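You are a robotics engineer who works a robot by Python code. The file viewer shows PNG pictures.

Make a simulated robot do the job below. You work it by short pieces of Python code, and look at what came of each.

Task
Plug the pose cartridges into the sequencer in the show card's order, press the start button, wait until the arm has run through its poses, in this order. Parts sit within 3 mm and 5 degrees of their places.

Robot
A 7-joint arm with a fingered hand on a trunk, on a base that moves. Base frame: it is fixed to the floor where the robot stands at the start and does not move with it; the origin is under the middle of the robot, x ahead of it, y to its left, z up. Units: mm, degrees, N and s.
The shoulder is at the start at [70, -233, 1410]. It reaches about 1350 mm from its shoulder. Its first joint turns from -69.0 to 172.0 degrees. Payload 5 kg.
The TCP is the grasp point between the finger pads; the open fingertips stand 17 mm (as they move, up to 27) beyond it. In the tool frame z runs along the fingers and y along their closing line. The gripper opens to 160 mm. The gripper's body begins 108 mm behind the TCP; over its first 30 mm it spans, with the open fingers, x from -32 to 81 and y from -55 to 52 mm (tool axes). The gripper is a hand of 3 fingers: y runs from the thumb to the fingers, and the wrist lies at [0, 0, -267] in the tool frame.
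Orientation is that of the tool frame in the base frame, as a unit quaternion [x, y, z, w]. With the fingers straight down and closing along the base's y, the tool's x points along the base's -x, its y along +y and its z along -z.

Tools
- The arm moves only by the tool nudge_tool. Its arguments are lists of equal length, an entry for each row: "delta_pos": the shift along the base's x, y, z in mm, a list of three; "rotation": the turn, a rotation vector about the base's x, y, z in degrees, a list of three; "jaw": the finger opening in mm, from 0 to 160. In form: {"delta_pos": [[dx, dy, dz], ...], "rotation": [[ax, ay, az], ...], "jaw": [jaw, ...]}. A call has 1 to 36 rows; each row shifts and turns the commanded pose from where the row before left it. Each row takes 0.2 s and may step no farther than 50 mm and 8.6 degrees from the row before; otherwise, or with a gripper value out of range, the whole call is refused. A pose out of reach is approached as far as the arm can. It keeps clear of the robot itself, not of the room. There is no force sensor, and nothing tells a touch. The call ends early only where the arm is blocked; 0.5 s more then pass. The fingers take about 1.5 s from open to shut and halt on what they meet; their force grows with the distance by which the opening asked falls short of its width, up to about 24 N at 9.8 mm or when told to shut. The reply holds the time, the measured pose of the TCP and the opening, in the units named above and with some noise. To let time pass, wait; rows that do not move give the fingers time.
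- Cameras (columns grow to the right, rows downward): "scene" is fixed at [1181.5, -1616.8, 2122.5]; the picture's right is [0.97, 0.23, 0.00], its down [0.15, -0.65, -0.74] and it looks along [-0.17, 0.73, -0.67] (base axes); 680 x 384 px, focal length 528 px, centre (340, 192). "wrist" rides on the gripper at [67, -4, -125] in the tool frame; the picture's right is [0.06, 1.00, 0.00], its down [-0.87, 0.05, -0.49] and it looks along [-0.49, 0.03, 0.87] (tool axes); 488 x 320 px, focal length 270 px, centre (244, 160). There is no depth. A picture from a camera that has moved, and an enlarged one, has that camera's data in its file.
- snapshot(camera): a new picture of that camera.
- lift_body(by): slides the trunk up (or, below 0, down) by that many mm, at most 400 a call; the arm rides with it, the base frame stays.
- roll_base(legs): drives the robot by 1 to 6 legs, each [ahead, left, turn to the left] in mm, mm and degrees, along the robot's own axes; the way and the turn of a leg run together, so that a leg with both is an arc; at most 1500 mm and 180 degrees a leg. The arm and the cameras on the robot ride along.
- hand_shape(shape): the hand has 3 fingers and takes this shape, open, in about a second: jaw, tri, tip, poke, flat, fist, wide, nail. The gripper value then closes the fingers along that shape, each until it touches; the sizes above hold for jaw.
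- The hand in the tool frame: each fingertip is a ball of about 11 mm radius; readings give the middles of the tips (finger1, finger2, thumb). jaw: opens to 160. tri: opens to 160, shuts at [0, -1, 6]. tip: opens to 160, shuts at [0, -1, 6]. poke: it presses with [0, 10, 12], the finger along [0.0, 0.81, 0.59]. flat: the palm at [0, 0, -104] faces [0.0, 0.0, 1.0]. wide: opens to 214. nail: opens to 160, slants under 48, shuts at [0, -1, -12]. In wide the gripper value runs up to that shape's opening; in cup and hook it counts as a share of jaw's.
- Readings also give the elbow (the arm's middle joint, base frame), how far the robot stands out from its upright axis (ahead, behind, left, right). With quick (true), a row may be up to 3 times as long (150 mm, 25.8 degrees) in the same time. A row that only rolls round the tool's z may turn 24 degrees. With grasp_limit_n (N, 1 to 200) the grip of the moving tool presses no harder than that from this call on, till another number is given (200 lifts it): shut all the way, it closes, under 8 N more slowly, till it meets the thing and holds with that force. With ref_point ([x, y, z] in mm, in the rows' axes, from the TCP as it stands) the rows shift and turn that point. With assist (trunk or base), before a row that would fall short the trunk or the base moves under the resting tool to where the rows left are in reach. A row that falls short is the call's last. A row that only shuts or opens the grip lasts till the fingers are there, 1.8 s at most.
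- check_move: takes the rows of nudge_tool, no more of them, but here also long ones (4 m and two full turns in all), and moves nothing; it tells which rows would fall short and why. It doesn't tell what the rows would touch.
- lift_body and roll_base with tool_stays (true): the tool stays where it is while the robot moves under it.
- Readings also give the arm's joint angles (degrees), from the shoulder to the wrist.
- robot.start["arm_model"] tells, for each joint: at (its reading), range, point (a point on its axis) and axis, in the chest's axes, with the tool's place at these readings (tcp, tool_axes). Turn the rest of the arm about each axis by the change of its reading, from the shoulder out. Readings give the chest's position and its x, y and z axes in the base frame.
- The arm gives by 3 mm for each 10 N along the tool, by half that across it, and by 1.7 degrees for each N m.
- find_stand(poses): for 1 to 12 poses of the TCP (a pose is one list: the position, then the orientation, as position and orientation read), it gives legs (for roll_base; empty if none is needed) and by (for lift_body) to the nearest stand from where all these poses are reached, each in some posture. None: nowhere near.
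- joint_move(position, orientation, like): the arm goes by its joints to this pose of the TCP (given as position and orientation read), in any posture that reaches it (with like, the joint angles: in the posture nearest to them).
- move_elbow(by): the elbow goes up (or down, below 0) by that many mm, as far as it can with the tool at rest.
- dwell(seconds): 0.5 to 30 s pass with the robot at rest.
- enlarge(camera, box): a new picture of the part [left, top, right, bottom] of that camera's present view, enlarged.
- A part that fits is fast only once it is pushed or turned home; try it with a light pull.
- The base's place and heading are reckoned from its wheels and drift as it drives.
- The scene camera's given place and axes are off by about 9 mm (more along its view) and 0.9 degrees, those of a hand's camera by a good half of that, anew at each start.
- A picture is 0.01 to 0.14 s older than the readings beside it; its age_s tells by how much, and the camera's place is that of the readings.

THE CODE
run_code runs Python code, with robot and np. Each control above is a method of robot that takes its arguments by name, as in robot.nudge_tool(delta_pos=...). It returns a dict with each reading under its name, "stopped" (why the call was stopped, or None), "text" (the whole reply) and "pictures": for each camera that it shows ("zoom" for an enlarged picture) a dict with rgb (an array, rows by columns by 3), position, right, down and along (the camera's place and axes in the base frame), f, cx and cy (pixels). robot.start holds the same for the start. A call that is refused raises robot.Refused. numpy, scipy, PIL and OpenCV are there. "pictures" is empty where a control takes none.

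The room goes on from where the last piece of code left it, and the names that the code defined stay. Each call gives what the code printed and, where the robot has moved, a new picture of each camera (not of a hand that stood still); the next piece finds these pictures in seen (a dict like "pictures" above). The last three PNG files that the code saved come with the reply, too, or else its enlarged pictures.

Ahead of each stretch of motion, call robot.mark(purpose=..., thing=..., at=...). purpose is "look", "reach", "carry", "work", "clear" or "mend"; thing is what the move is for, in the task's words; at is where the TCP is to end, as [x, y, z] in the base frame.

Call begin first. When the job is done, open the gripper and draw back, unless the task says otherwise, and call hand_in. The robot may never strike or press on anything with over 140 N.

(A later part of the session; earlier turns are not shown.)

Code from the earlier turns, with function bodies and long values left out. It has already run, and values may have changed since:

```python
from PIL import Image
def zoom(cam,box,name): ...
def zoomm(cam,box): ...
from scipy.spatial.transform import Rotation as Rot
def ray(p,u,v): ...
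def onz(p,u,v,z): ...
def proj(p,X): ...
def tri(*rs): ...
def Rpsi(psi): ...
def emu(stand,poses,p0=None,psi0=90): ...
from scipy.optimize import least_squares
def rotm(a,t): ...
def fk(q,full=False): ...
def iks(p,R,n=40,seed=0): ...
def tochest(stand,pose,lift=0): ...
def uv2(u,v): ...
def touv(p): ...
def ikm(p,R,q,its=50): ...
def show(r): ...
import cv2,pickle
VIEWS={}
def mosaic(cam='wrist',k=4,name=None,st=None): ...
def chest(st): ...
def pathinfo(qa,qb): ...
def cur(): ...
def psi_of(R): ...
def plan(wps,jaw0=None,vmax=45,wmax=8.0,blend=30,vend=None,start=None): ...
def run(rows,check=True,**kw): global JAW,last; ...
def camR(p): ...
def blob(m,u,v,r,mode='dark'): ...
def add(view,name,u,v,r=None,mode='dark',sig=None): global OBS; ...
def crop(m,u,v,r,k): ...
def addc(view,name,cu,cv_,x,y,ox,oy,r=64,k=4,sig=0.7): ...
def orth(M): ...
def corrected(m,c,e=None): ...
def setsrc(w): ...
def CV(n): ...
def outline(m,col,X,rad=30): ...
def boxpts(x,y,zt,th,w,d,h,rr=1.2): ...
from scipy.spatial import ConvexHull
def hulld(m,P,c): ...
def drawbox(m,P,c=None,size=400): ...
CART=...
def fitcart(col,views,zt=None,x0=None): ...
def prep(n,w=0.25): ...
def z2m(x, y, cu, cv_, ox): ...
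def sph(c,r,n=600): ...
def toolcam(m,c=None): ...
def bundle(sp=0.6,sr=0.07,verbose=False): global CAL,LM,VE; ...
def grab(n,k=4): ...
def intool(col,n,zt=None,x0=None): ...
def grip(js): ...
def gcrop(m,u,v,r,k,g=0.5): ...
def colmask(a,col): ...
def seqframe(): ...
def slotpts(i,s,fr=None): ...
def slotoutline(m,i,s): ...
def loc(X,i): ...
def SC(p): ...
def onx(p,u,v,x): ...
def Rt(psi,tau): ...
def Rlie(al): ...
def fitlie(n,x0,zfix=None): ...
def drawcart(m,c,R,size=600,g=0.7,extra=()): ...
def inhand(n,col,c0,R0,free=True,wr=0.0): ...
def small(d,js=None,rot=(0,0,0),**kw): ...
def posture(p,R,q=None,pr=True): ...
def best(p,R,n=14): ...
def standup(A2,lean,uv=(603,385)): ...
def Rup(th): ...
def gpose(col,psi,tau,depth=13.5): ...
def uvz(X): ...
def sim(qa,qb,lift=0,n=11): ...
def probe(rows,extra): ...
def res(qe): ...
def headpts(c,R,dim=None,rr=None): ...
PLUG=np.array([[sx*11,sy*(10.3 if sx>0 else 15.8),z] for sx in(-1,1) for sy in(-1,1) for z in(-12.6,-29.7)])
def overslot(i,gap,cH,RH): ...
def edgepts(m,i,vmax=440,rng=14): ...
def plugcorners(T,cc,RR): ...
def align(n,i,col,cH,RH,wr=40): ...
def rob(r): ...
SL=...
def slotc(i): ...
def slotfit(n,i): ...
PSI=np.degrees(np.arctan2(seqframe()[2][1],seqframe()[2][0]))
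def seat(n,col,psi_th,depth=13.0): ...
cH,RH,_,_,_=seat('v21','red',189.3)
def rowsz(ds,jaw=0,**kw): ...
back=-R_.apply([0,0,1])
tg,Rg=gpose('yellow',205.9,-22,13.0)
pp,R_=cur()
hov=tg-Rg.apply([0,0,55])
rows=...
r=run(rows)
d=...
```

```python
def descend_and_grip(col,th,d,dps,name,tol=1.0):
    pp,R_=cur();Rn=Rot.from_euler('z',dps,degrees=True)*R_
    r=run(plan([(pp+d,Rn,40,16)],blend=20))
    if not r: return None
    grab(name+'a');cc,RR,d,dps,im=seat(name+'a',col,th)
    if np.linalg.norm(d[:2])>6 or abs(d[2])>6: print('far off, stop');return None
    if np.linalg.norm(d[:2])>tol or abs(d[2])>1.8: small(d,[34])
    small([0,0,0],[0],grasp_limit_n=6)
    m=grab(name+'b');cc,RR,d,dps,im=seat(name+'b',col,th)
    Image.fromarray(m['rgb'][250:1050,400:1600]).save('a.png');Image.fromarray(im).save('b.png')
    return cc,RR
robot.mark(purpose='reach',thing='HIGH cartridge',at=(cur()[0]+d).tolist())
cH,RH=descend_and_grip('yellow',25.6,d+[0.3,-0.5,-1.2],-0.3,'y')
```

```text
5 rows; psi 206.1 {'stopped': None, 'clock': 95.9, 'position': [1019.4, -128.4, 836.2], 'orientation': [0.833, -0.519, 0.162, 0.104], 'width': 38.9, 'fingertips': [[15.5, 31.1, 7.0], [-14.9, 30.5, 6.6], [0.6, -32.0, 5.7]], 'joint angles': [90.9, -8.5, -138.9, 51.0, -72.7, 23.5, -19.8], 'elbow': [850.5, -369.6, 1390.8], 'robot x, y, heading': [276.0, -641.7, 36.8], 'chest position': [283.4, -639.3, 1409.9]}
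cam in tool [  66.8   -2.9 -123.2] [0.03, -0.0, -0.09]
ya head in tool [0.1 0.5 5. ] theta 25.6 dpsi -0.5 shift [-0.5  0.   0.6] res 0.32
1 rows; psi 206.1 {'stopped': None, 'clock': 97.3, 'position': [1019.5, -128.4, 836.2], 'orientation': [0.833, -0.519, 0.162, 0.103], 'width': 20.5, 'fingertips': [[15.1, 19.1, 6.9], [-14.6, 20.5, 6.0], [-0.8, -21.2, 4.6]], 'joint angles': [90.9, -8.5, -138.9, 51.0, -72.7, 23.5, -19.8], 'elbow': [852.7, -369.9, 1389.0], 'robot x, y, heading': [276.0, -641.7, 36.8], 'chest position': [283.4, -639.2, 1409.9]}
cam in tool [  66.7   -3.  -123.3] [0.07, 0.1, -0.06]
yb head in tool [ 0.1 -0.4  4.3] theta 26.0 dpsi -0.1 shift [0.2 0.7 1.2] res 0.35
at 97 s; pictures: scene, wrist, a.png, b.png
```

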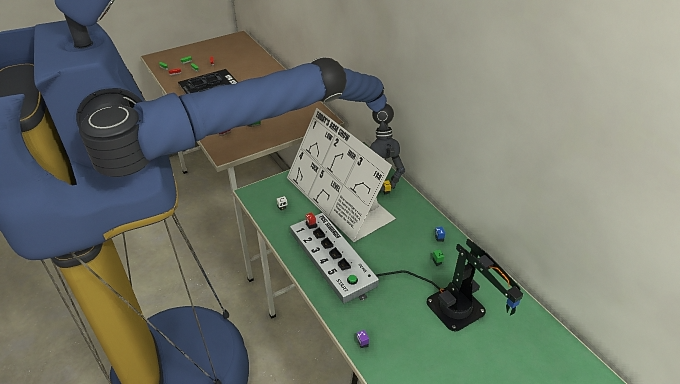

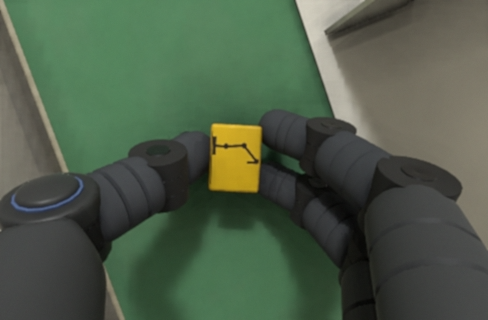

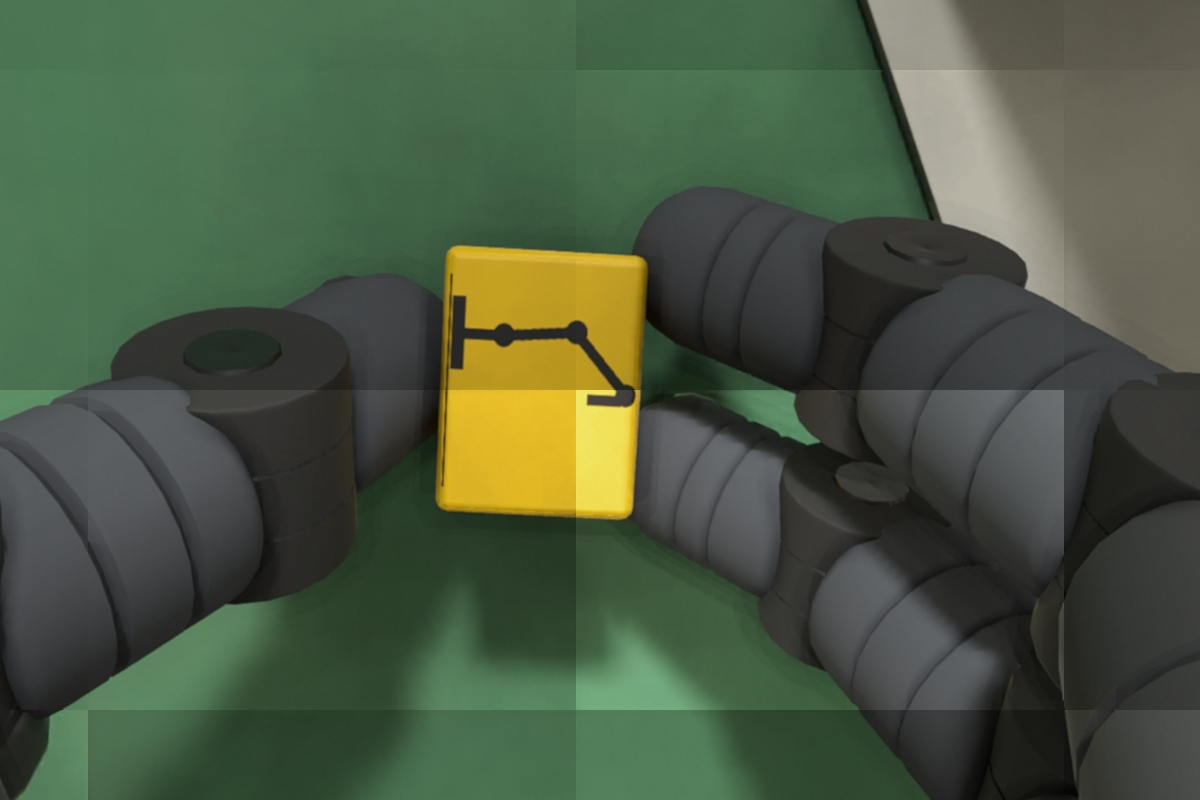

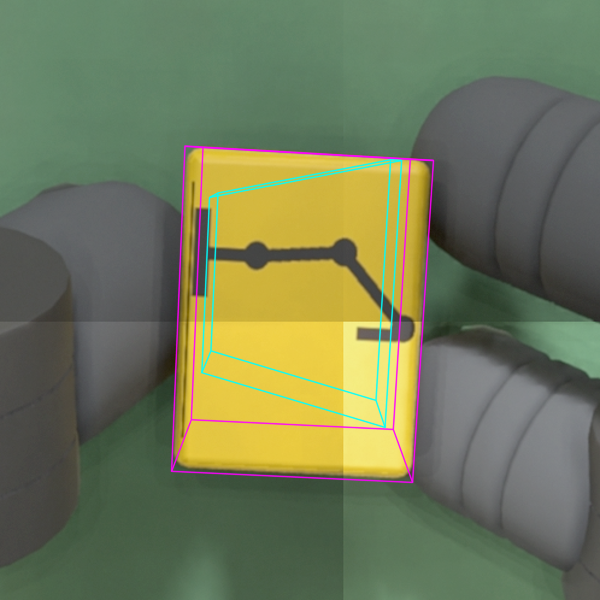

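```python
th,Rh=overslot(2,8,cH,RH);pp,RR=cur();print(th,psi_of(Rh))
robot.mark(purpose='carry',thing='HIGH cartridge to slot 2',at=(th-[0,0,20]).tolist())
rows=plan([(pp+[0,0,15],RR,0,15),(np.r_[uv2(300,502),895],Rt(205,-21),0,30),(np.r_[uv2(500,495),912],Rt(180,-10),0),(np.r_[uv2(555,350),930],Rt(130,0),0),(np.r_[uv2(520,175),932],Rt(75,-12),0),(th+[0,0,25],Rh,0),(th,Rh,0,16)],blend=24)
print(len(rows['jaw']),probe(rows,[([0,0,-25],[0,0,0])]))
r=run(rows)
if r:
    m=grab('v29');Image.fromarray(m['rgb']).save('a.png')
```

```text
[ 844.4 -439.4  890.8] 45.28486570471074
27 every row is in reach fingertips at the last pose, as now bent (base frame): [[847.0, -416.0, 866.0], [867.0, -435.0, 855.0], [828
27 rows; psi 45.0 {'stopped': None, 'clock': 103.8, 'position': [843.6, -441.5, 892.3], 'orientation': [0.375, 0.907, 0.076, -0.178], 'width': 19.3, 'fingertips': [[14.7, 20.4, 7.4], [-14.4, 20.4, 7.2], [-0.8, -21.2, 4.6]], 'joint angles': [84.1, 55.2, -107.8, 121.8, -53.8, -2.2, 143.8], 'elbow': [1015.0, -929.3, 1363.4], 'robot x, y, heading': [275.9, -641.7, 36.8], 'chest position': [285.0, -644.8, 1410.9]}
cam in tool [  66.1   -4.5 -123.2] [0.0, -0.13, -0.06]
at 104 s; pictures: scene, wrist, a.png
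```

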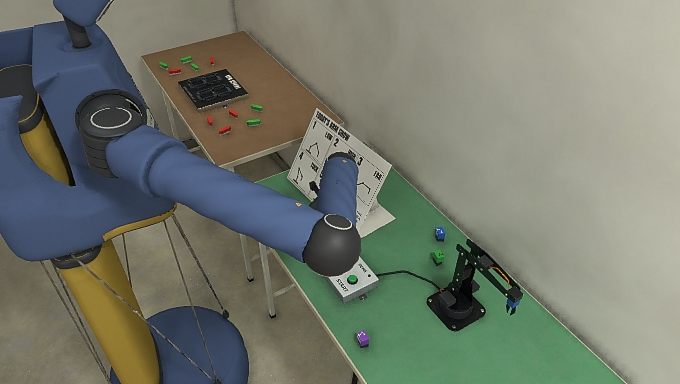

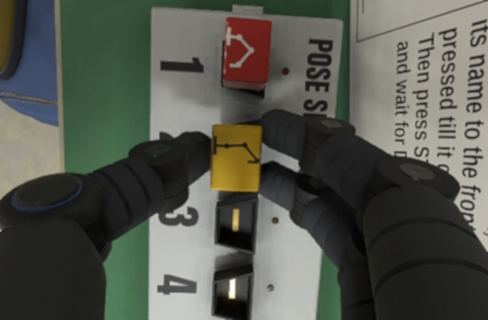

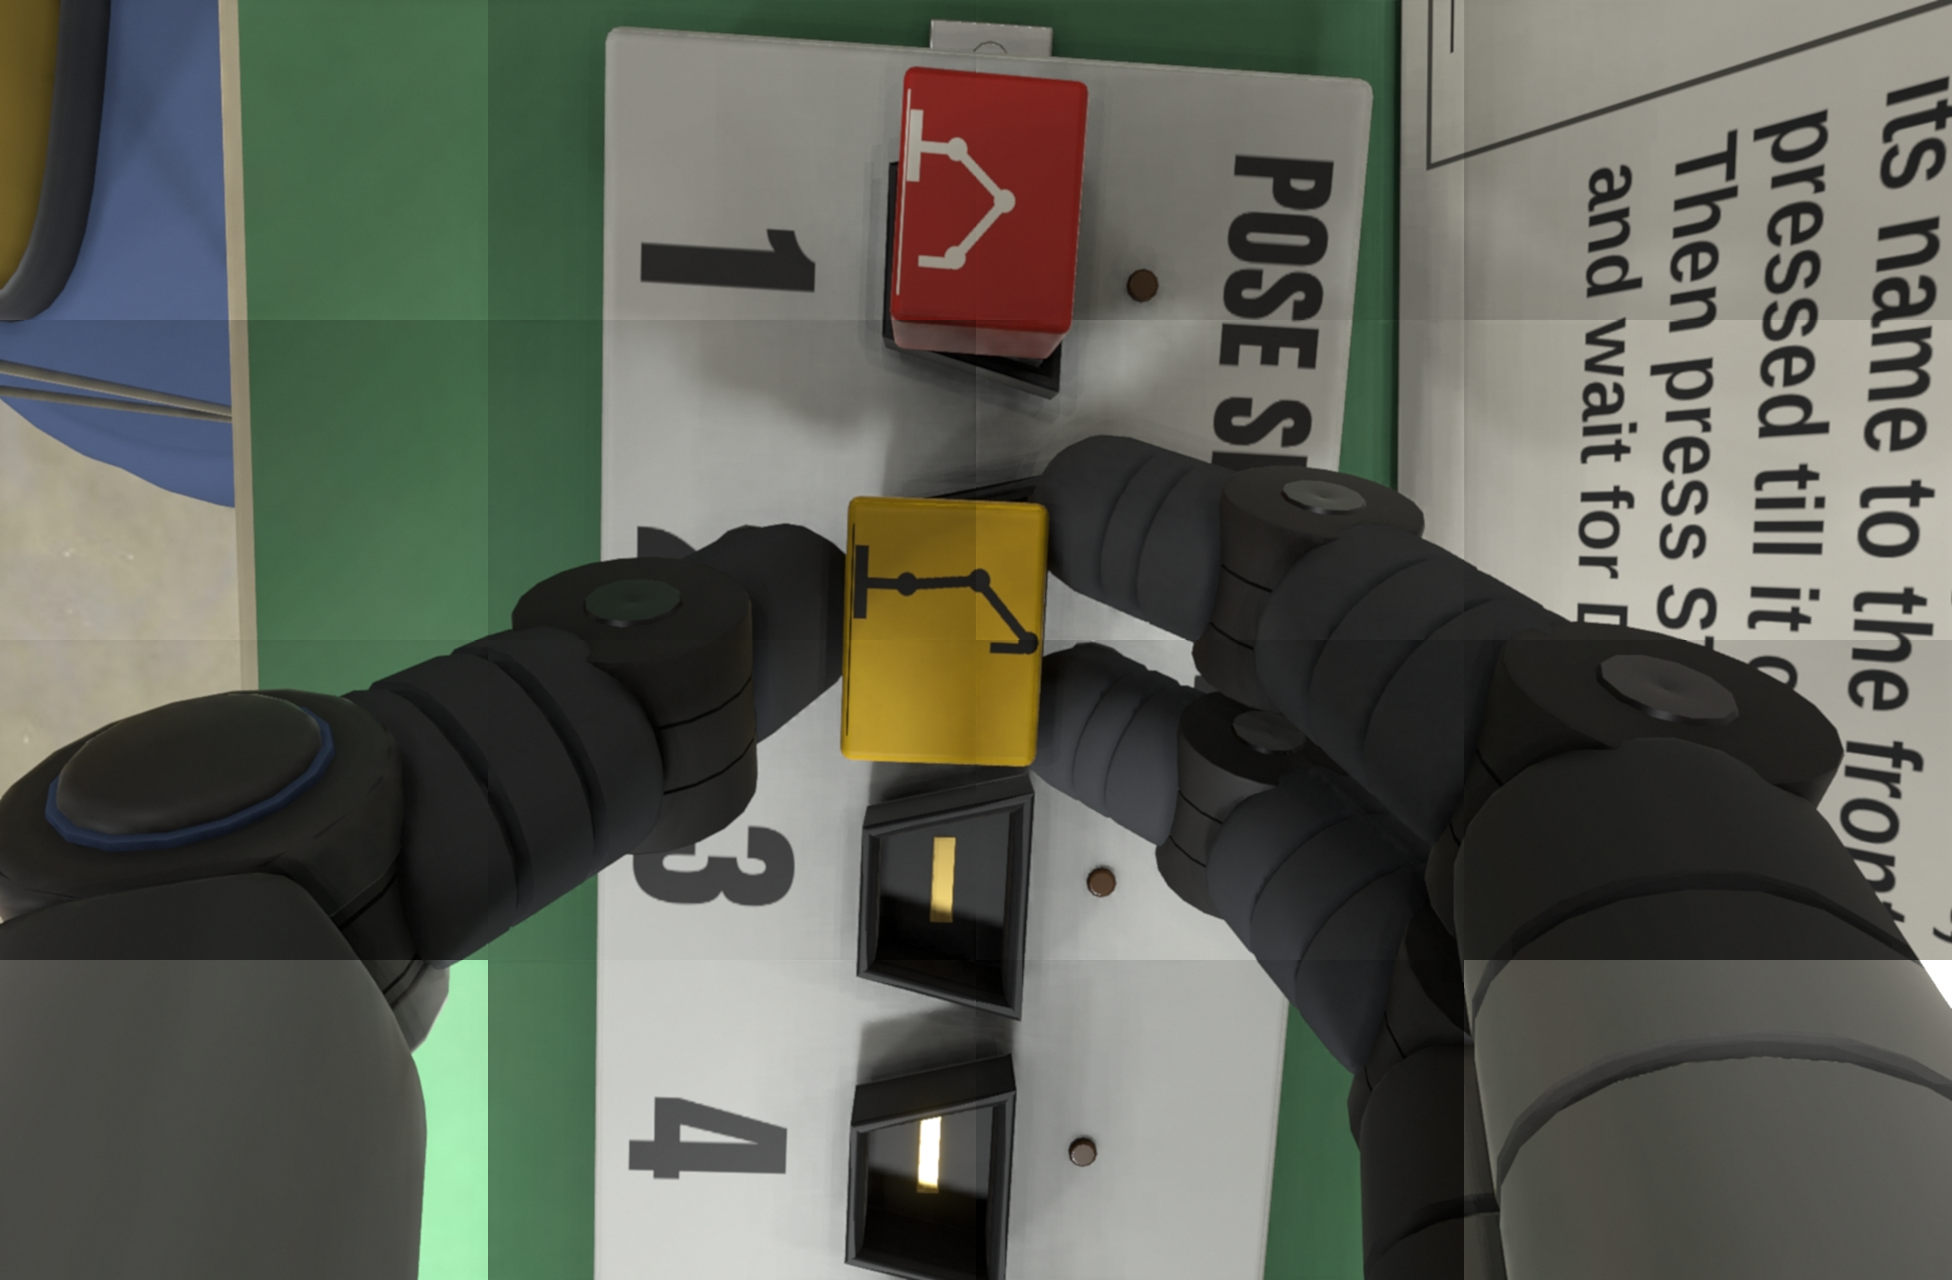

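```python
def slotfit(n,i,top=None):
    m0=CV(n);e=np.zeros(6);A=abs((psi_of(Rot.from_quat(VIEWS[n]['state']['orientation']))-45+180)%360-180)<90
    sl=[k for k in((i+1,i+2) if A else (i,i+1)) if k<=5];ls=[k for k in((i-1,i+1,i+2) if A else (i,i+1)) if 1<=k<=5]
    for it,rng in enumerate((24,10,6)):
        m=corrected(m0,np.zeros(6),e);E={k:edgepts(m,k,vmax=1265 if A else 440,rng=rng) for k in sl}
        if A: E={k:(v[v[:,1]>800] if len(v) else v) for k,v in E.items()}
        led={}
        for k in ls:
            u,v=proj(m,LM['L%d'%k])
            if 30<v<1250: led[k]=np.array(blob(m0,u,v,int(4.6*m['f']/((LM['L%d'%k]-m['position'])@m['along'])),'dark'))
        def f(e):
            m=corrected(m0,np.zeros(6),e)
            return np.r_[rob(np.concatenate([hulld(m,slotpts(k,SL),E[k])-.5 for k in sl if len(E[k])])/(1+2*(it==0)))/3,rob(np.concatenate([(proj(m,LM['L%d'%k])-led[k])/2 for k in led]))*1.5,e[:3]/1.2,e[3:]/0.06]
        s=least_squares(f,e);e=s.x
    m=corrected(m0,np.zeros(6),e);a=(255*(m['rgb']/255.)**.6).astype(np.uint8)
    for k in range(1,6):
        q=proj(m,slotpts(k,SL))
        if np.abs(q).max()<4000 and (k in sl or k==i): cv2.polylines(a,[((q[ConvexHull(q).vertices]-.5)*16).astype(np.int32)],True,(255,0,255),1,cv2.LINE_AA,4)
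    for k in sl:
        for x,y in E[k]: cv2.circle(a,(int(x),int(y)),1,(0,255,0),-1)
    for k in led: cv2.circle(a,tuple(proj(m,LM['L%d'%k]).astype(int).tolist()),3,(0,255,255),-1)
    with np.printoptions(precision=1): print('camera shift',e[:3],'led',{k:proj(m,LM['L%d'%k])-led[k] for k in led})
    return m,a
def align(n,i,col,cH,RH,wr=40,prev=None):
    m,a=slotfit(n,i);T=toolcam(VIEWS[n]);cc,RR,_=inhand(n,col,cH,RH,wr=wr)
    Rw=Rot.from_matrix(camR(m)@camR(T).T);hw=m['position']+Rw.apply(cc-T['position']);Rc=Rw*RR
    bot=hw+Rc.apply([0,0,-29.7]);c_,e_,n_,_=seqframe();d=slotc(i)-bot;rv=np.degrees((Rup(PSI+180)*Rc.inv()).as_rotvec())
    with np.printoptions(precision=2): print('to slot: along row %.2f, back %.2f, rim below plug %.2f'%(d@e_,d@n_,-d[2]),'turn',rv)
    if prev:
        X=slotc(i-1)+[0,0,29.7-12.2];c=outline(m,prev,X)
        s=least_squares(lambda x:hulld(m,headpts(x[:3],Rup(x[3])),c),np.r_[X,PSI+180],loss='cauchy');dd=s.x[:3]-X
        print('  previous cartridge against its seat: along %.2f back %.2f up %.2f turn %.1f'%(dd@e_,dd@n_,dd[2],s.x[3]-PSI-180))
    q=((proj(m,Rc.apply(PLUG)+hw)-.5)*16).astype(int)
    for k in range(8):
        for b in(1,2,4):
            if not k&b: cv2.line(a,tuple(q[k].tolist()),tuple(q[k|b].tolist()),(0,255,255),1,cv2.LINE_AA,4)
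    Image.fromarray(a[:,600:1400]).save('b.png')
    return d,rv,cc,RR
d,rv,cc,RR=align('v29',2,'yellow',cH,RH,prev='red')
Image.fromarray(np.hstack([VIEWS[n]['rgb'][470:790,800:1100] for n in('yb','v29')])).resize((1500,800),Image.BICUBIC).save('a.png')
```

```text
camera shift [-0.2 -0.7 -2.2] led {1: array([0.4, 1.1]), 3: array([-0.4,  3.2]), 4: array([-0.1,  8.1])}
v29 head in tool [-1.2  0.9  5.6] rot [-4.7 -4.4 -3.1] res 0.35
to slot: along row -4.28, back -0.89, rim below plug 4.93 turn [-0.88  6.86 -0.83]
  previous cartridge against its seat: along 0.00 back 0.45 up 0.63 turn -0.9
at 104 s; pictures: b.png, a.png
```

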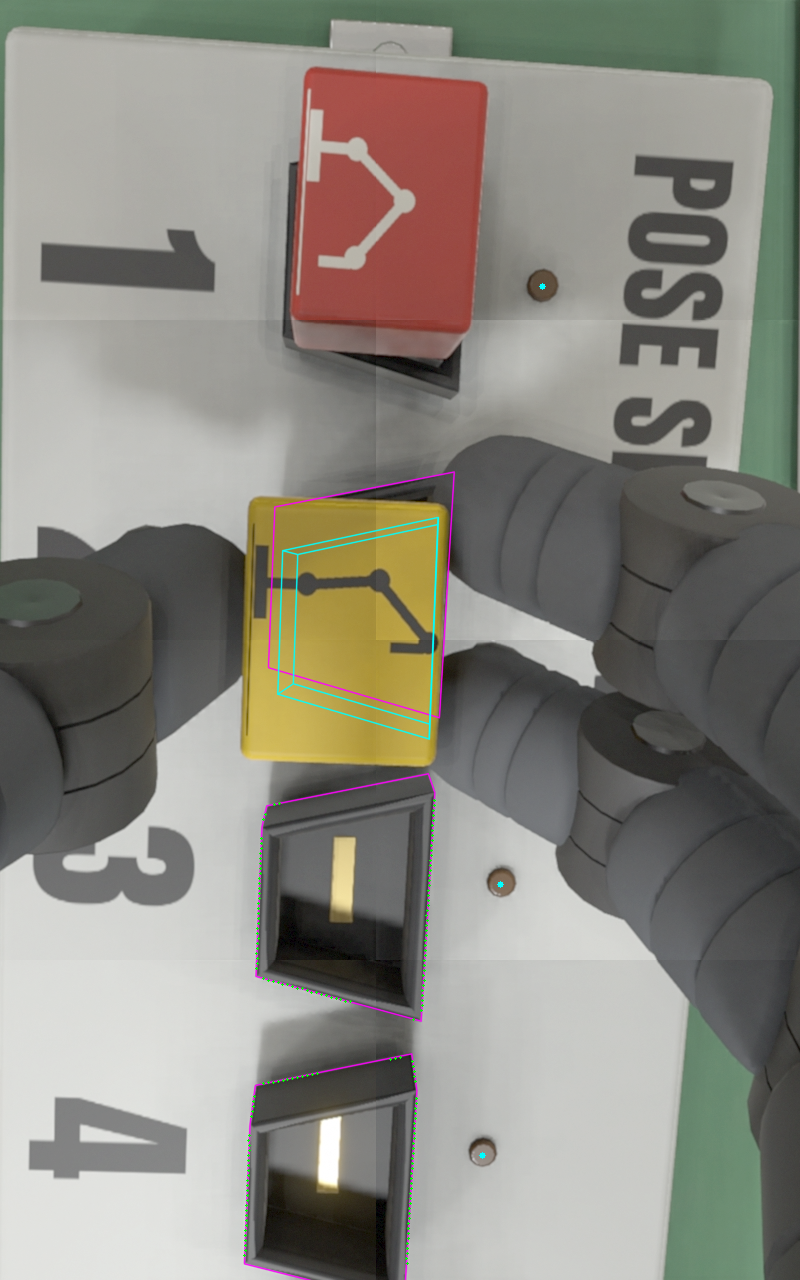

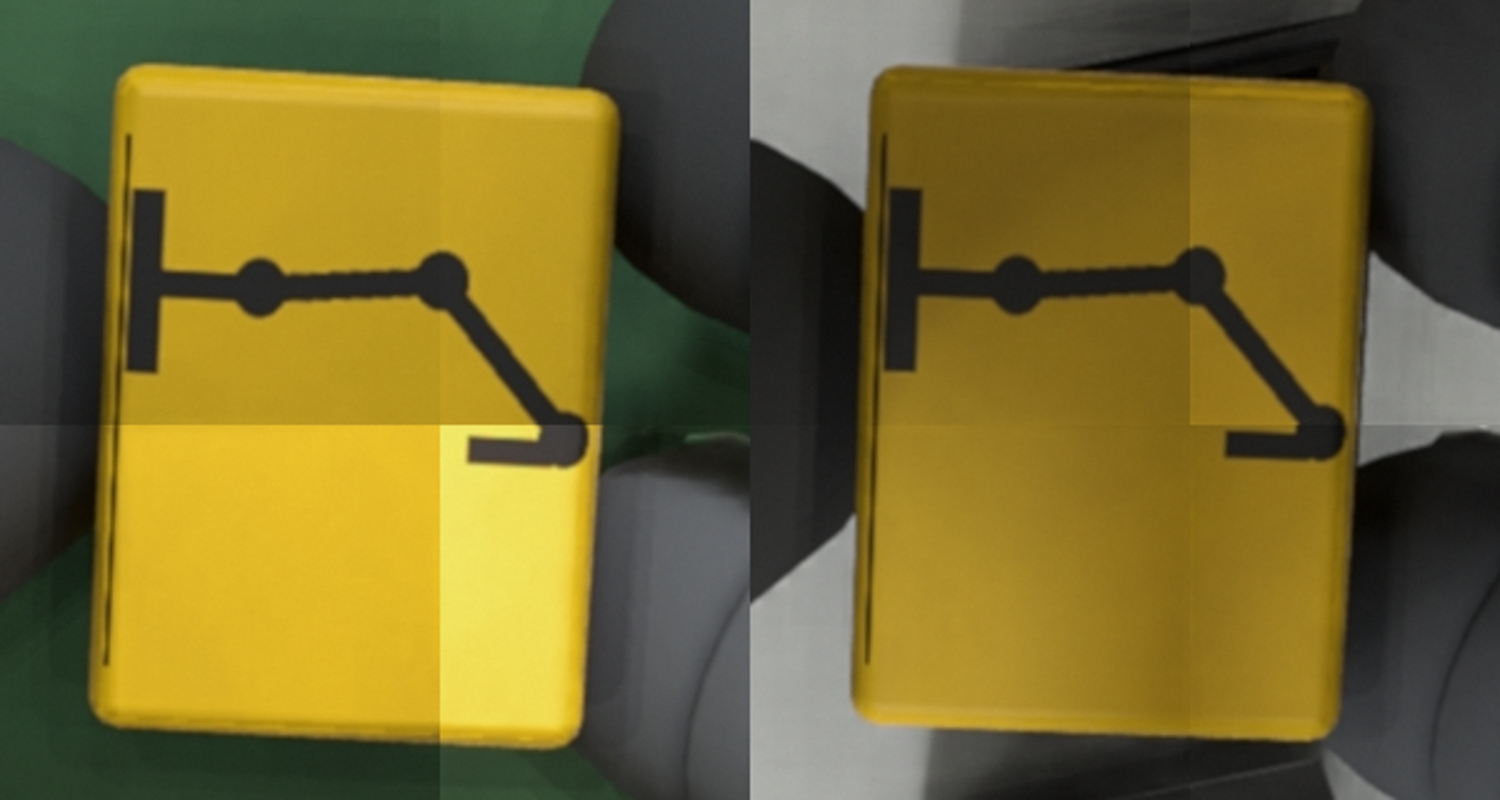

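```python
def inhand(n,col,c0,R0,wr=40):
    T=toolcam(VIEWS[n]);c=outline(T,col,c0)
    def pose(x): return x[:3],R0*Rot.from_euler('z',x[3],degrees=True)
    s=least_squares(lambda x:hulld(T,headpts(*pose(x)),c),np.r_[c0,0],loss='cauchy');cc,RR=pose(s.x)
    print(n,'head in tool',cc,'yaw in hand %.1f'%s.x[3],'res',np.median(np.abs(s.fun)).round(2));return cc,RR,drawcart(T,cc,RR)
d,rv,cc,RR=align('v29',2,'yellow',cH,RH,prev='red');print(d)
```

```text
camera shift [-0.2 -0.7 -2.2] led {1: array([0.4, 1.1]), 3: array([-0.4,  3.2]), 4: array([-0.1,  8.1])}
v29 head in tool [-0.4 -0.1  5.7] yaw in hand 0.8 res 0.67
to slot: along row -1.31, back 2.91, rim below plug 4.89 turn [-0.11 -0.14 -0.5 ]
  previous cartridge against its seat: along 0.00 back 0.45 up 0.63 turn -0.9
[ 1.1  3.  -4.9]
at 104 s; pictures: b.png
```

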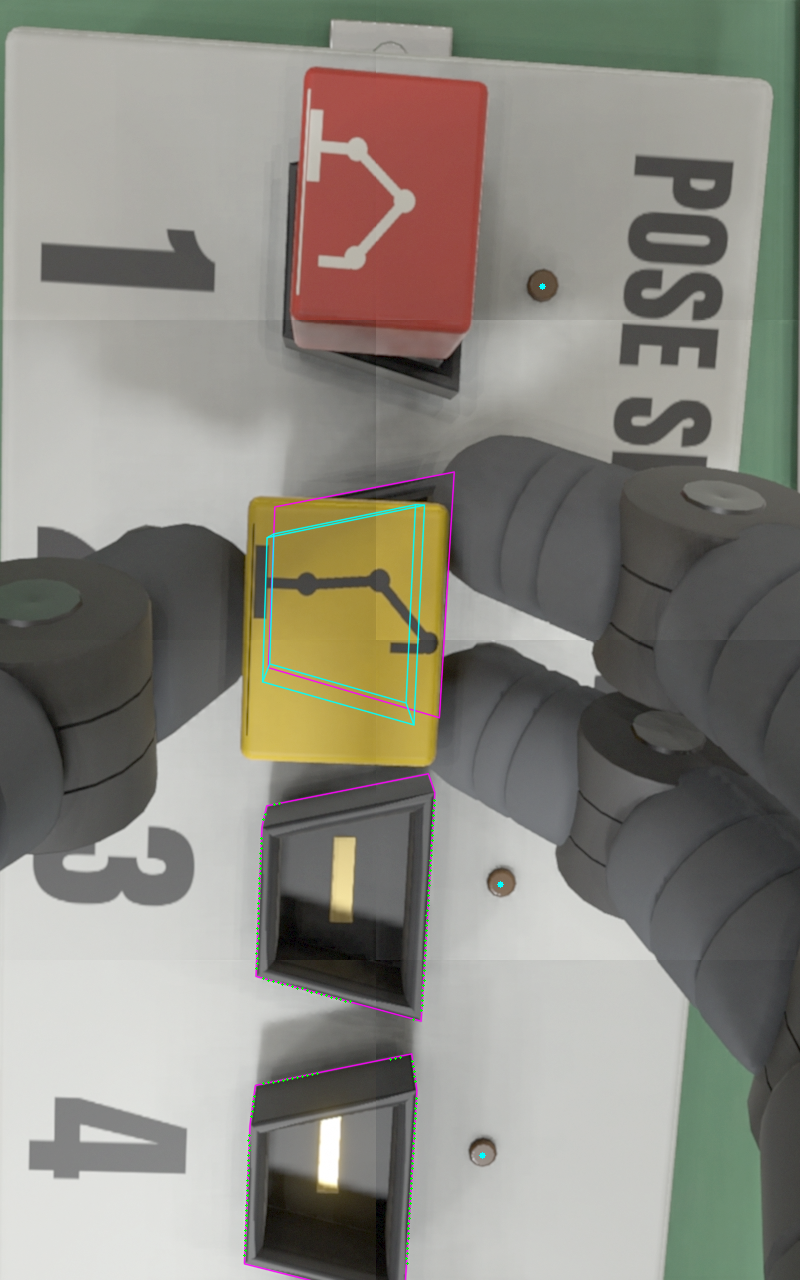

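```python
c_,e_,n_,_=seqframe();pp,R_=cur()
def insert(i,col,cH,RH,prev,name,d,roll=0):
    """line up over the slot, then go 6 mm in"""
    lat=np.r_[d[:2],0]+roll*n_
    if np.linalg.norm(lat)>1.3:
        dz=min(0,d[2]+3.0)
        rowsz([lat+[0,0,dz]]);grab(name+'c');d,rv,cc,RR=align(name+'c',i,col,cH,RH,prev=prev);lat=np.r_[d[:2],0]+roll*n_
        if np.linalg.norm(lat)>1.6: print('still off');return d
    tot=-d[2]+6.5;n=int(np.ceil(tot/3.6))
    rowsz([lat+[0,0,-min(tot/n,max(0,-d[2]-1))]]+[[0,0,-(tot-min(tot/n,max(0,-d[2]-1)))/(n-1)]]*(n-1))
    grab(name+'d');d,rv,cc,RR=align(name+'d',i,col,cH,RH,prev=prev);return d
robot.mark(purpose='carry',thing='HIGH cartridge into slot 2',at=(pp+d-[0,0,6.5]).tolist())
d=insert(2,'yellow',cH,RH,'red','y',d,roll=0.5)
```

```text
1 rows; psi 45.1 {'stopped': None, 'clock': 104.4, 'position': [845.7, -437.4, 890.1], 'orientation': [0.375, 0.907, 0.074, -0.177], 'width': 19.3, 'fingertips': [[14.7, 20.4, 7.4], [-14.4, 20.4, 7.2], [-0.8, -21.2, 4.6]], 'joint angles': [83.9, 54.8, -107.8, 121.2, -53.7, -2.2, 143.7], 'elbow': [1016.2, -929.0, 1364.1], 'robot x, y, heading': [276.0, -641.7, 36.8], 'chest position': [285.1, -644.5, 1410.9]}
cam in tool [  64.5   -3.9 -123. ] [0.12, -0.02, -0.08]
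camera shift [-1.1 -0.7 -1.2] led {1: array([1. , 0.6]), 3: array([-0.4,  3.7]), 4: array([-0.1,  8.9])}
yc head in tool [-0.4 -0.1  5.6] yaw in hand 1.1 res 0.64
to slot: along row 0.20, back -1.15, rim below plug 3.29 turn [ 0.06 -0.13 -0.89]
  previous cartridge against its seat: along -0.09 back 0.48 up 0.32 turn -0.9
3 rows; psi 45.1 {'stopped': None, 'clock': 105.4, 'position': [844.6, -439.0, 880.1], 'orientation': [0.375, 0.907, 0.074, -0.179], 'width': 19.4, 'fingertips': [[14.7, 20.4, 7.4], [-14.4, 20.4, 7.2], [-0.8, -21.2, 4.6]], 'joint angles': [83.1, 54.7, -107.9, 120.7, -53.2, -2.6, 143.0], 'elbow': [1013.2, -928.9, 1358.7], 'robot x, y, heading': [276.0, -641.7, 36.8], 'chest position': [284.8, -644.9, 1411.0]}
cam in tool [  67.    -4.4 -124.4] [-0.06, -0.01, 0.07]
camera shift [ 0.5  0.5 -1. ] led {1: array([0.5, 0.7]), 3: array([-0.3,  4. ]), 4: array([0.4, 9.8])}
yd head in tool [-0.2  0.1  5.3] yaw in hand 1.2 res 0.62
to slot: along row 0.26, back -1.29, rim below plug -5.00 turn [ 0.01 -0.25 -0.89]
  previous cartridge against its seat: along -0.02 back 0.58 up 0.47 turn -0.9
at 105 s; pictures: scene, wrist, b.png
```

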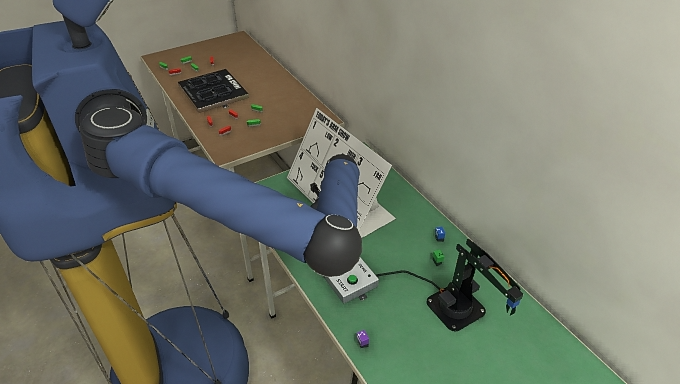

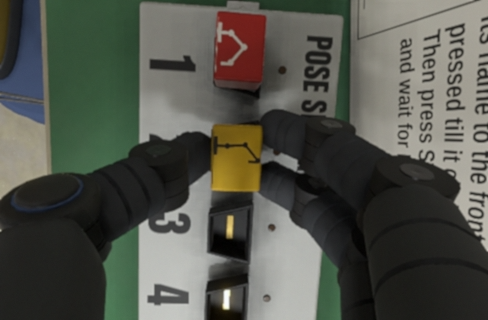

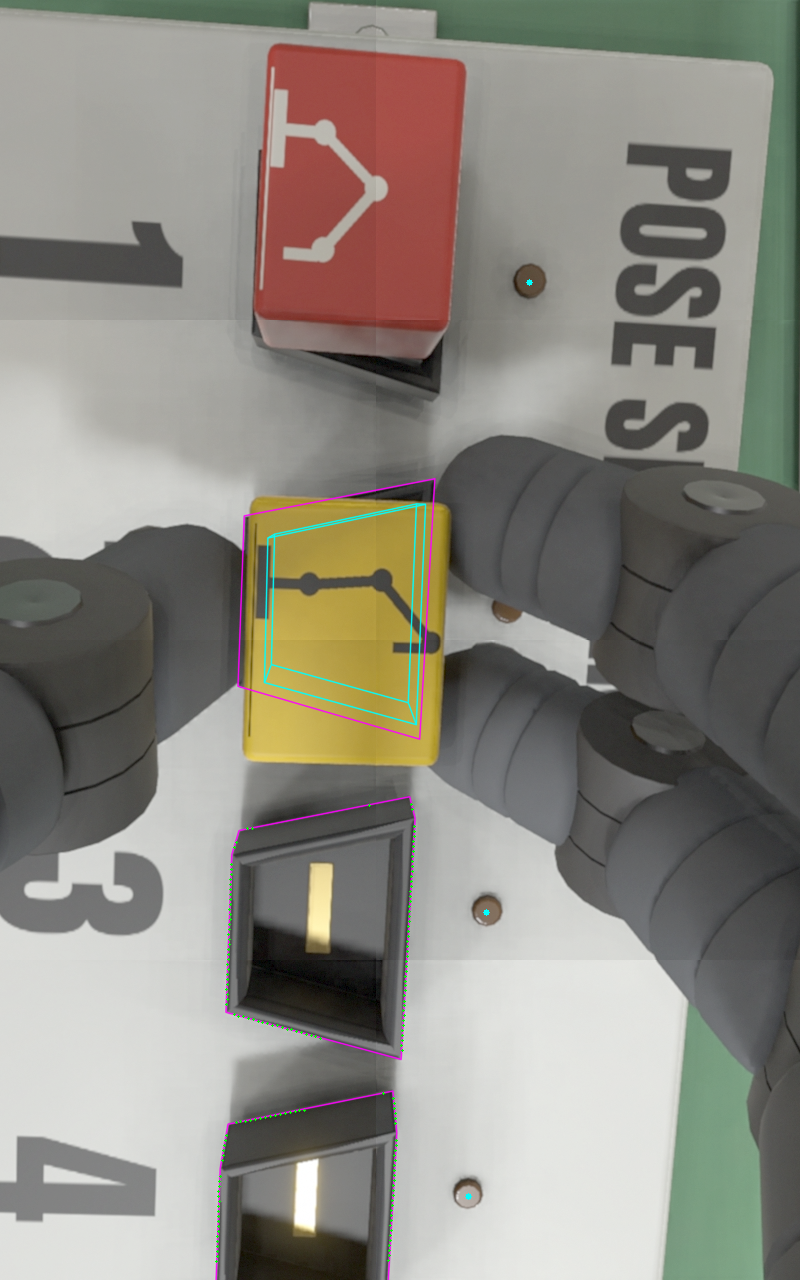

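```python
def press(i,col,cH,RH,prev,name,d,give=4.8):
    pp,_=cur();tot=12.2-d[2]+give;lat=np.r_[d[:2],0]*0.7
    robot.mark(purpose='work',thing=NAMES[col]+' cartridge: press home in slot %d'%i,at=(pp+lat-[0,0,12.2-d[2]]).tolist())
    rowsz([lat+[0,0,-0.15*tot]]+[[0,0,-k*tot] for k in(0.22,0.22,0.21,0.2)],grasp_limit_n=17)
    grab(name+'e');return align(name+'e',i,col,cH,RH,prev=prev)[0]
def pull(i,col,cH,RH,prev,name,up=8.5):
    pp,_=cur()
    robot.mark(purpose='work',thing=NAMES[col]+' cartridge: light pull to check',at=(pp+[0,0,2]).tolist())
    rowsz([[0,0,up*0.4],[0,0,up*0.35],[0,0,up*0.25],[0,0,0]],grasp_limit_n=8)
    grab(name+'f');return align(name+'f',i,col,cH,RH,prev=prev)[0]
NAMES=dict(red='LOW',yellow='HIGH',blue='FAR',green='TUCK',white='LEVEL')
d=press(2,'yellow',cH,RH,'red','y',d)
```

```text
5 rows; psi 45.1 {'stopped': None, 'clock': 106.6, 'position': [844.7, -438.7, 871.9], 'orientation': [0.375, 0.907, 0.075, -0.18], 'width': 19.2, 'fingertips': [[14.9, 19.3, 5.6], [-14.3, 19.6, 6.7], [0.1, -21.1, 4.1]], 'joint angles': [82.2, 54.5, -107.9, 120.2, -52.8, -3.0, 142.4], 'elbow': [1015.9, -929.5, 1354.7], 'robot x, y, heading': [276.0, -641.7, 36.8], 'chest position': [285.2, -645.4, 1410.7]}
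cam in tool [  67.2   -3.9 -124.3] [-0.03, 0.03, 0.04]
camera shift [-0.  -0.5 -1.1] led {1: array([0.3, 1. ]), 3: array([-0.4,  3.7]), 4: array([0.2, 9.8])}
ye head in tool [-0.2 -0.   4.6] yaw in hand 0.8 res 0.45
to slot: along row 0.06, back -0.57, rim below plug -12.59 turn [-0.15 -0.31 -0.6 ]
  previous cartridge against its seat: along 0.01 back 0.50 up 0.51 turn -0.9
at 107 s; pictures: scene, wrist, b.png
```

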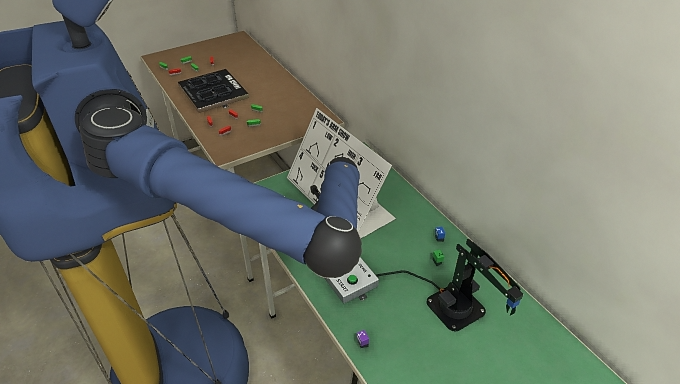

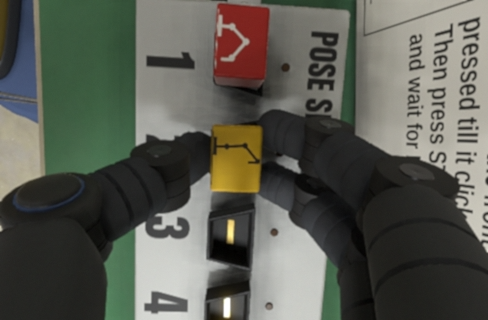

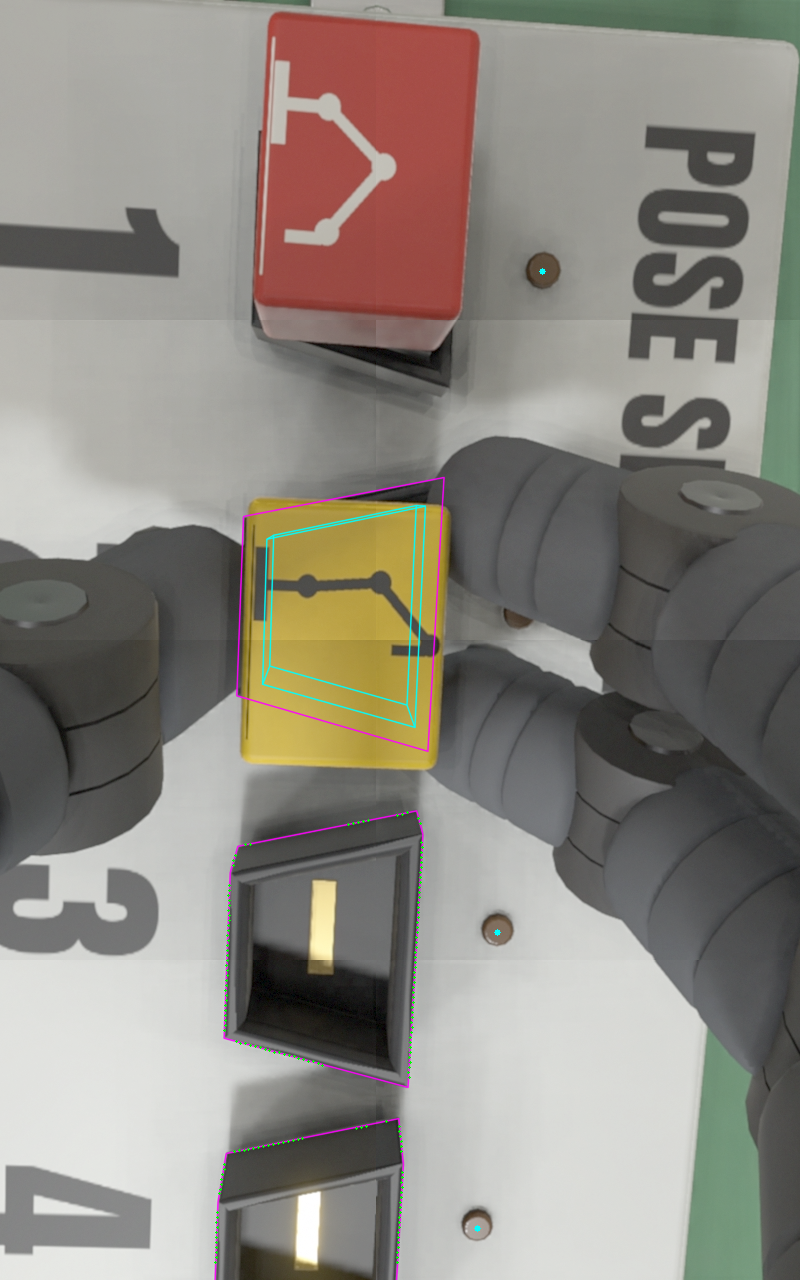

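```python
d=pull(2,'yellow',cH,RH,'red','y',up=7.5)
```

```text
4 rows; psi 45.1 {'stopped': None, 'clock': 107.5, 'position': [845.0, -439.1, 872.8], 'orientation': [0.375, 0.907, 0.074, -0.177], 'width': 18.6, 'fingertips': [[15.1, 20.4, 7.0], [-15.1, 20.0, 6.1], [-0.2, -21.9, 5.2]], 'joint angles': [82.3, 54.5, -107.7, 120.4, -53.0, -3.0, 142.7], 'elbow': [1015.5, -928.6, 1352.6], 'robot x, y, heading': [276.0, -641.7, 36.8], 'chest position': [285.5, -644.9, 1411.8]}
cam in tool [  66.6   -3.8 -123.5] [0.15, -0.05, 0.06]
camera shift [-0.  -0.1 -0.8] led {1: array([0.4, 0.6]), 3: array([-0.5,  3.9]), 4: array([-0. ,  9.5])}
yf head in tool [-0.3 -0.6  5.5] yaw in hand 0.7 res 0.55
to slot: along row 0.02, back -0.23, rim below plug -12.78 turn [ 0.05 -0.14 -0.41]
  previous cartridge against its seat: along -0.11 back 0.52 up 0.25 turn -0.9
at 108 s; pictures: scene, wrist, b.png
```

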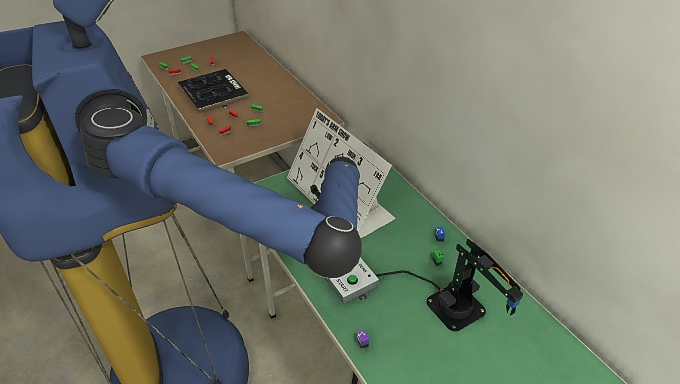

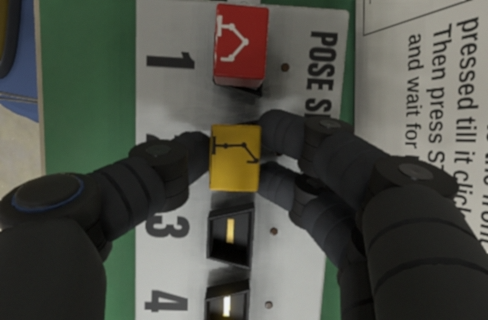

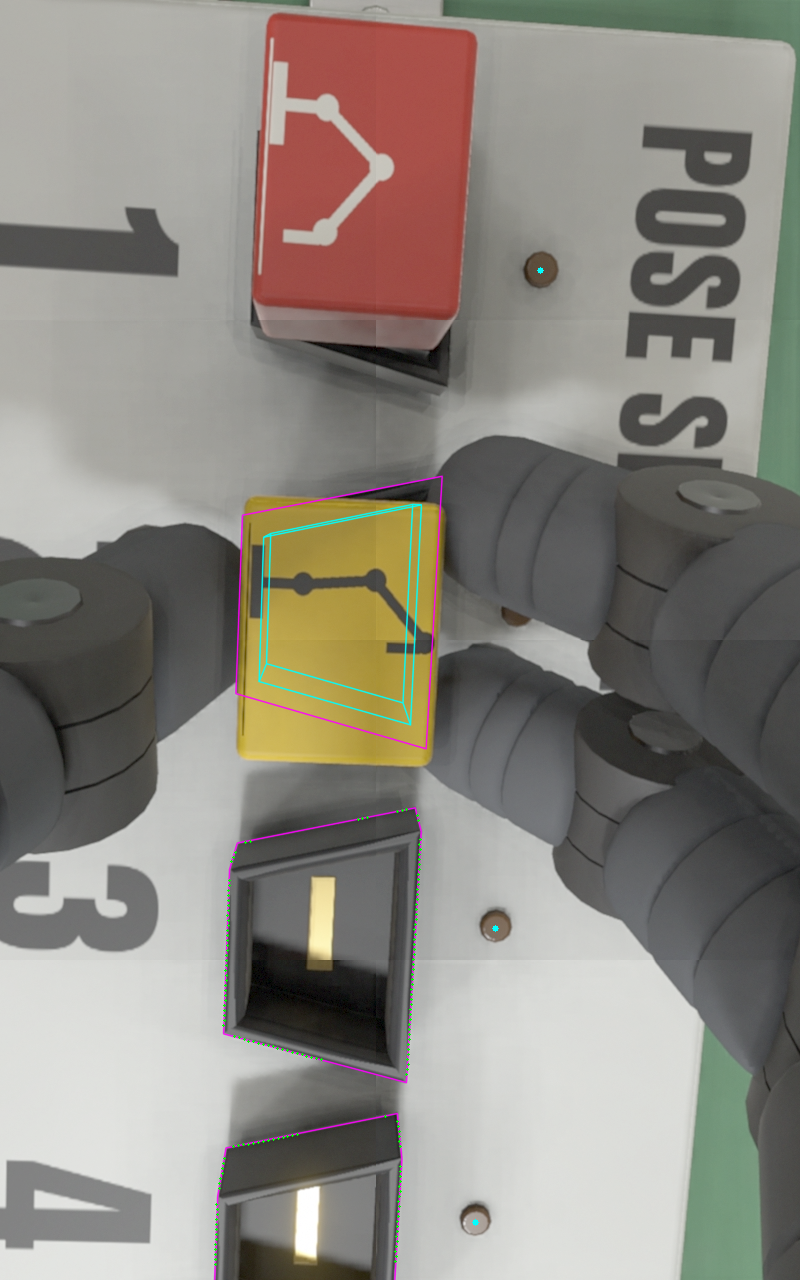

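```python
pp,R_=cur();back=-R_.apply([0,0,1])
robot.mark(purpose='clear',thing='HIGH cartridge',at=(pp+back*40).tolist())
r=small([0,0,-2.0],[42])
CART['blue']=np.array([1238.2,-324.6,842.0,206.1]);tg,Rg=gpose('blue',26.1,-25,13.0)
pp,R_=cur();hov=tg-Rg.apply([0,0,50])
rows=plan([(pp+back*35+[0,0,15],R_,44,30),(np.r_[uv2(520,185),945],Rt(42,-23),46),(np.r_[uv2(580,380),940],Rt(32,-24),46),(hov+[0,0,25],Rg,46),(hov,Rg,46,22)],blend=24)
print(len(rows['jaw']),probe(rows,[((tg-hov).tolist(),[0,0,0])]))
robot.mark(purpose='reach',thing='FAR cartridge',at=tg.tolist())
r=run(rows)
if r:
    m=grab('v30');cc,RR,d,dps,im=seat('v30','blue',206.1);Image.fromarray(im).save('b.png');print(tg-cur()[0])
```

```text
1 rows; psi 45.0 {'stopped': None, 'clock': 108.2, 'position': [845.9, -438.5, 873.8], 'orientation': [0.375, 0.906, 0.075, -0.179], 'width': 22.5, 'fingertips': [[15.4, 22.8, 7.4], [-14.7, 21.9, 6.5], [-0.1, -24.9, 4.8]], 'joint angles': [82.3, 54.5, -107.7, 120.4, -53.0, -3.0, 142.6], 'elbow': [1015.1, -926.2, 1354.8], 'robot x, y, heading': [276.0, -641.7, 36.8], 'chest position': [285.3, -645.0, 1412.1]}
15 every row is in reach fingertips at the last pose, as now bent (base frame): [[1251.0, -303.0, 833.0], [1263.0, -328.0, 821.0], [1
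15 rows; psi 26.0 {'stopped': None, 'clock': 112.5, 'position': [1247.8, -346.8, 878.9], 'orientation': [0.517, 0.829, 0.116, -0.181], 'width': 44.9, 'fingertips': [[13.9, 33.1, 7.1], [-15.3, 33.2, 7.3], [-0.3, -35.0, 4.7]], 'joint angles': [85.0, 40.7, -107.1, 64.0, -54.1, 24.5, 129.5], 'elbow': [1033.0, -794.8, 1359.0], 'robot x, y, heading': [276.0, -641.7, 36.8], 'chest position': [286.7, -643.2, 1407.0]}
cam in tool [  65.6   -4.9 -124.2] [-0.07, 0.03, -0.04]
v30 head in tool [ 2.5 -0.3 53.6] theta 205.9 dpsi -0.1 shift [ -9.9  19.9 -42.5] res 0.27
[ -8.5  19.9 -44.5]
at 112 s; pictures: scene, wrist, b.png
```

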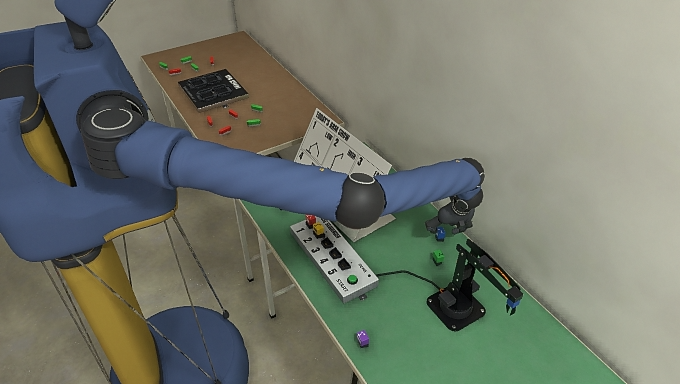

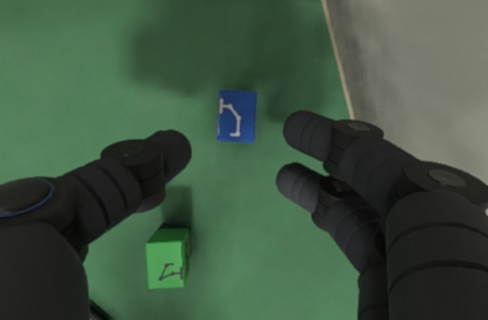

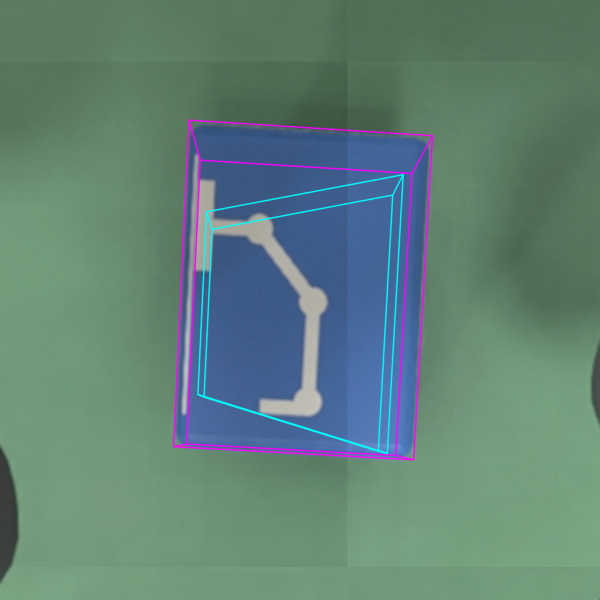

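```python
d=np.array([-9.6,19.9,-43.3])
robot.mark(purpose='reach',thing='FAR cartridge',at=(cur()[0]+d).tolist())
cH,RH=descend_and_grip('blue',206,d,0,'b')
z=zoom('scene',[290,200,345,250],'z.png')
```

```text
4 rows; psi 26.0 {'stopped': None, 'clock': 113.7, 'position': [1236.9, -328.0, 834.6], 'orientation': [0.517, 0.829, 0.116, -0.181], 'width': 38.1, 'fingertips': [[14.5, 30.2, 5.6], [-14.7, 29.9, 6.9], [-0.7, -32.1, 5.2]], 'joint angles': [81.6, 38.3, -106.2, 61.4, -52.3, 23.3, 129.3], 'elbow': [1030.5, -773.3, 1330.4], 'robot x, y, heading': [276.0, -641.7, 36.8], 'chest position': [286.7, -643.1, 1407.1]}
cam in tool [  65.9   -3.  -124.8] [-0.08, -0.05, -0.01]
ba head in tool [1.5 1.7 5.5] theta 205.8 dpsi -0.2 shift [1.  1.8 0.7] res 0.29
1 rows; psi 26.1 {'stopped': None, 'clock': 114.3, 'position': [1238.1, -325.6, 833.8], 'orientation': [0.517, 0.829, 0.114, -0.181], 'width': 34.0, 'fingertips': [[15.4, 27.9, 5.6], [-15.4, 27.6, 6.0], [0.4, -29.7, 5.3]], 'joint angles': [81.6, 38.1, -106.2, 61.0, -52.3, 23.5, 129.2], 'elbow': [1030.0, -769.1, 1327.8], 'robot x, y, heading': [276.0, -641.7, 36.8], 'chest position': [286.7, -642.9, 1407.0]}
1 rows; psi 26.0 {'stopped': None, 'clock': 115.4, 'position': [1238.2, -325.6, 833.6], 'orientation': [0.517, 0.829, 0.116, -0.18], 'width': 20.3, 'fingertips': [[14.8, 22.1, 6.6], [-14.9, 21.9, 5.8], [0.3, -20.7, 4.7]], 'joint angles': [81.6, 38.1, -106.2, 61.0, -52.3, 23.5, 129.2], 'elbow': [1030.0, -769.1, 1327.8], 'robot x, y, heading': [276.0, -641.7, 36.8], 'chest position': [286.8, -643.0, 1407.0]}
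cam in tool [  66.8   -4.2 -125.8] [0.07, -0.03, -0.17]
bb head in tool [0.1 1.5 4.1] theta 207.0 dpsi 1.0 shift [ 1.6 -0.   1.4] res 0.36
z.png (384, 680, 3) {'position': array([ 1181.5, -1616.9,  2122.5]), 'right': array([1. , 0.2, 0. ]), 'down': array([ 0.2, -0.7, -0.7]), 'along': array([-0.2,  0.7, -0.7]), 'f': 4051.3, 'cx': 512.8, 'cy': -61.4, 'age_s': 0.121}
at 115 s; pictures: scene, wrist, a.png, b.png, z.png
```

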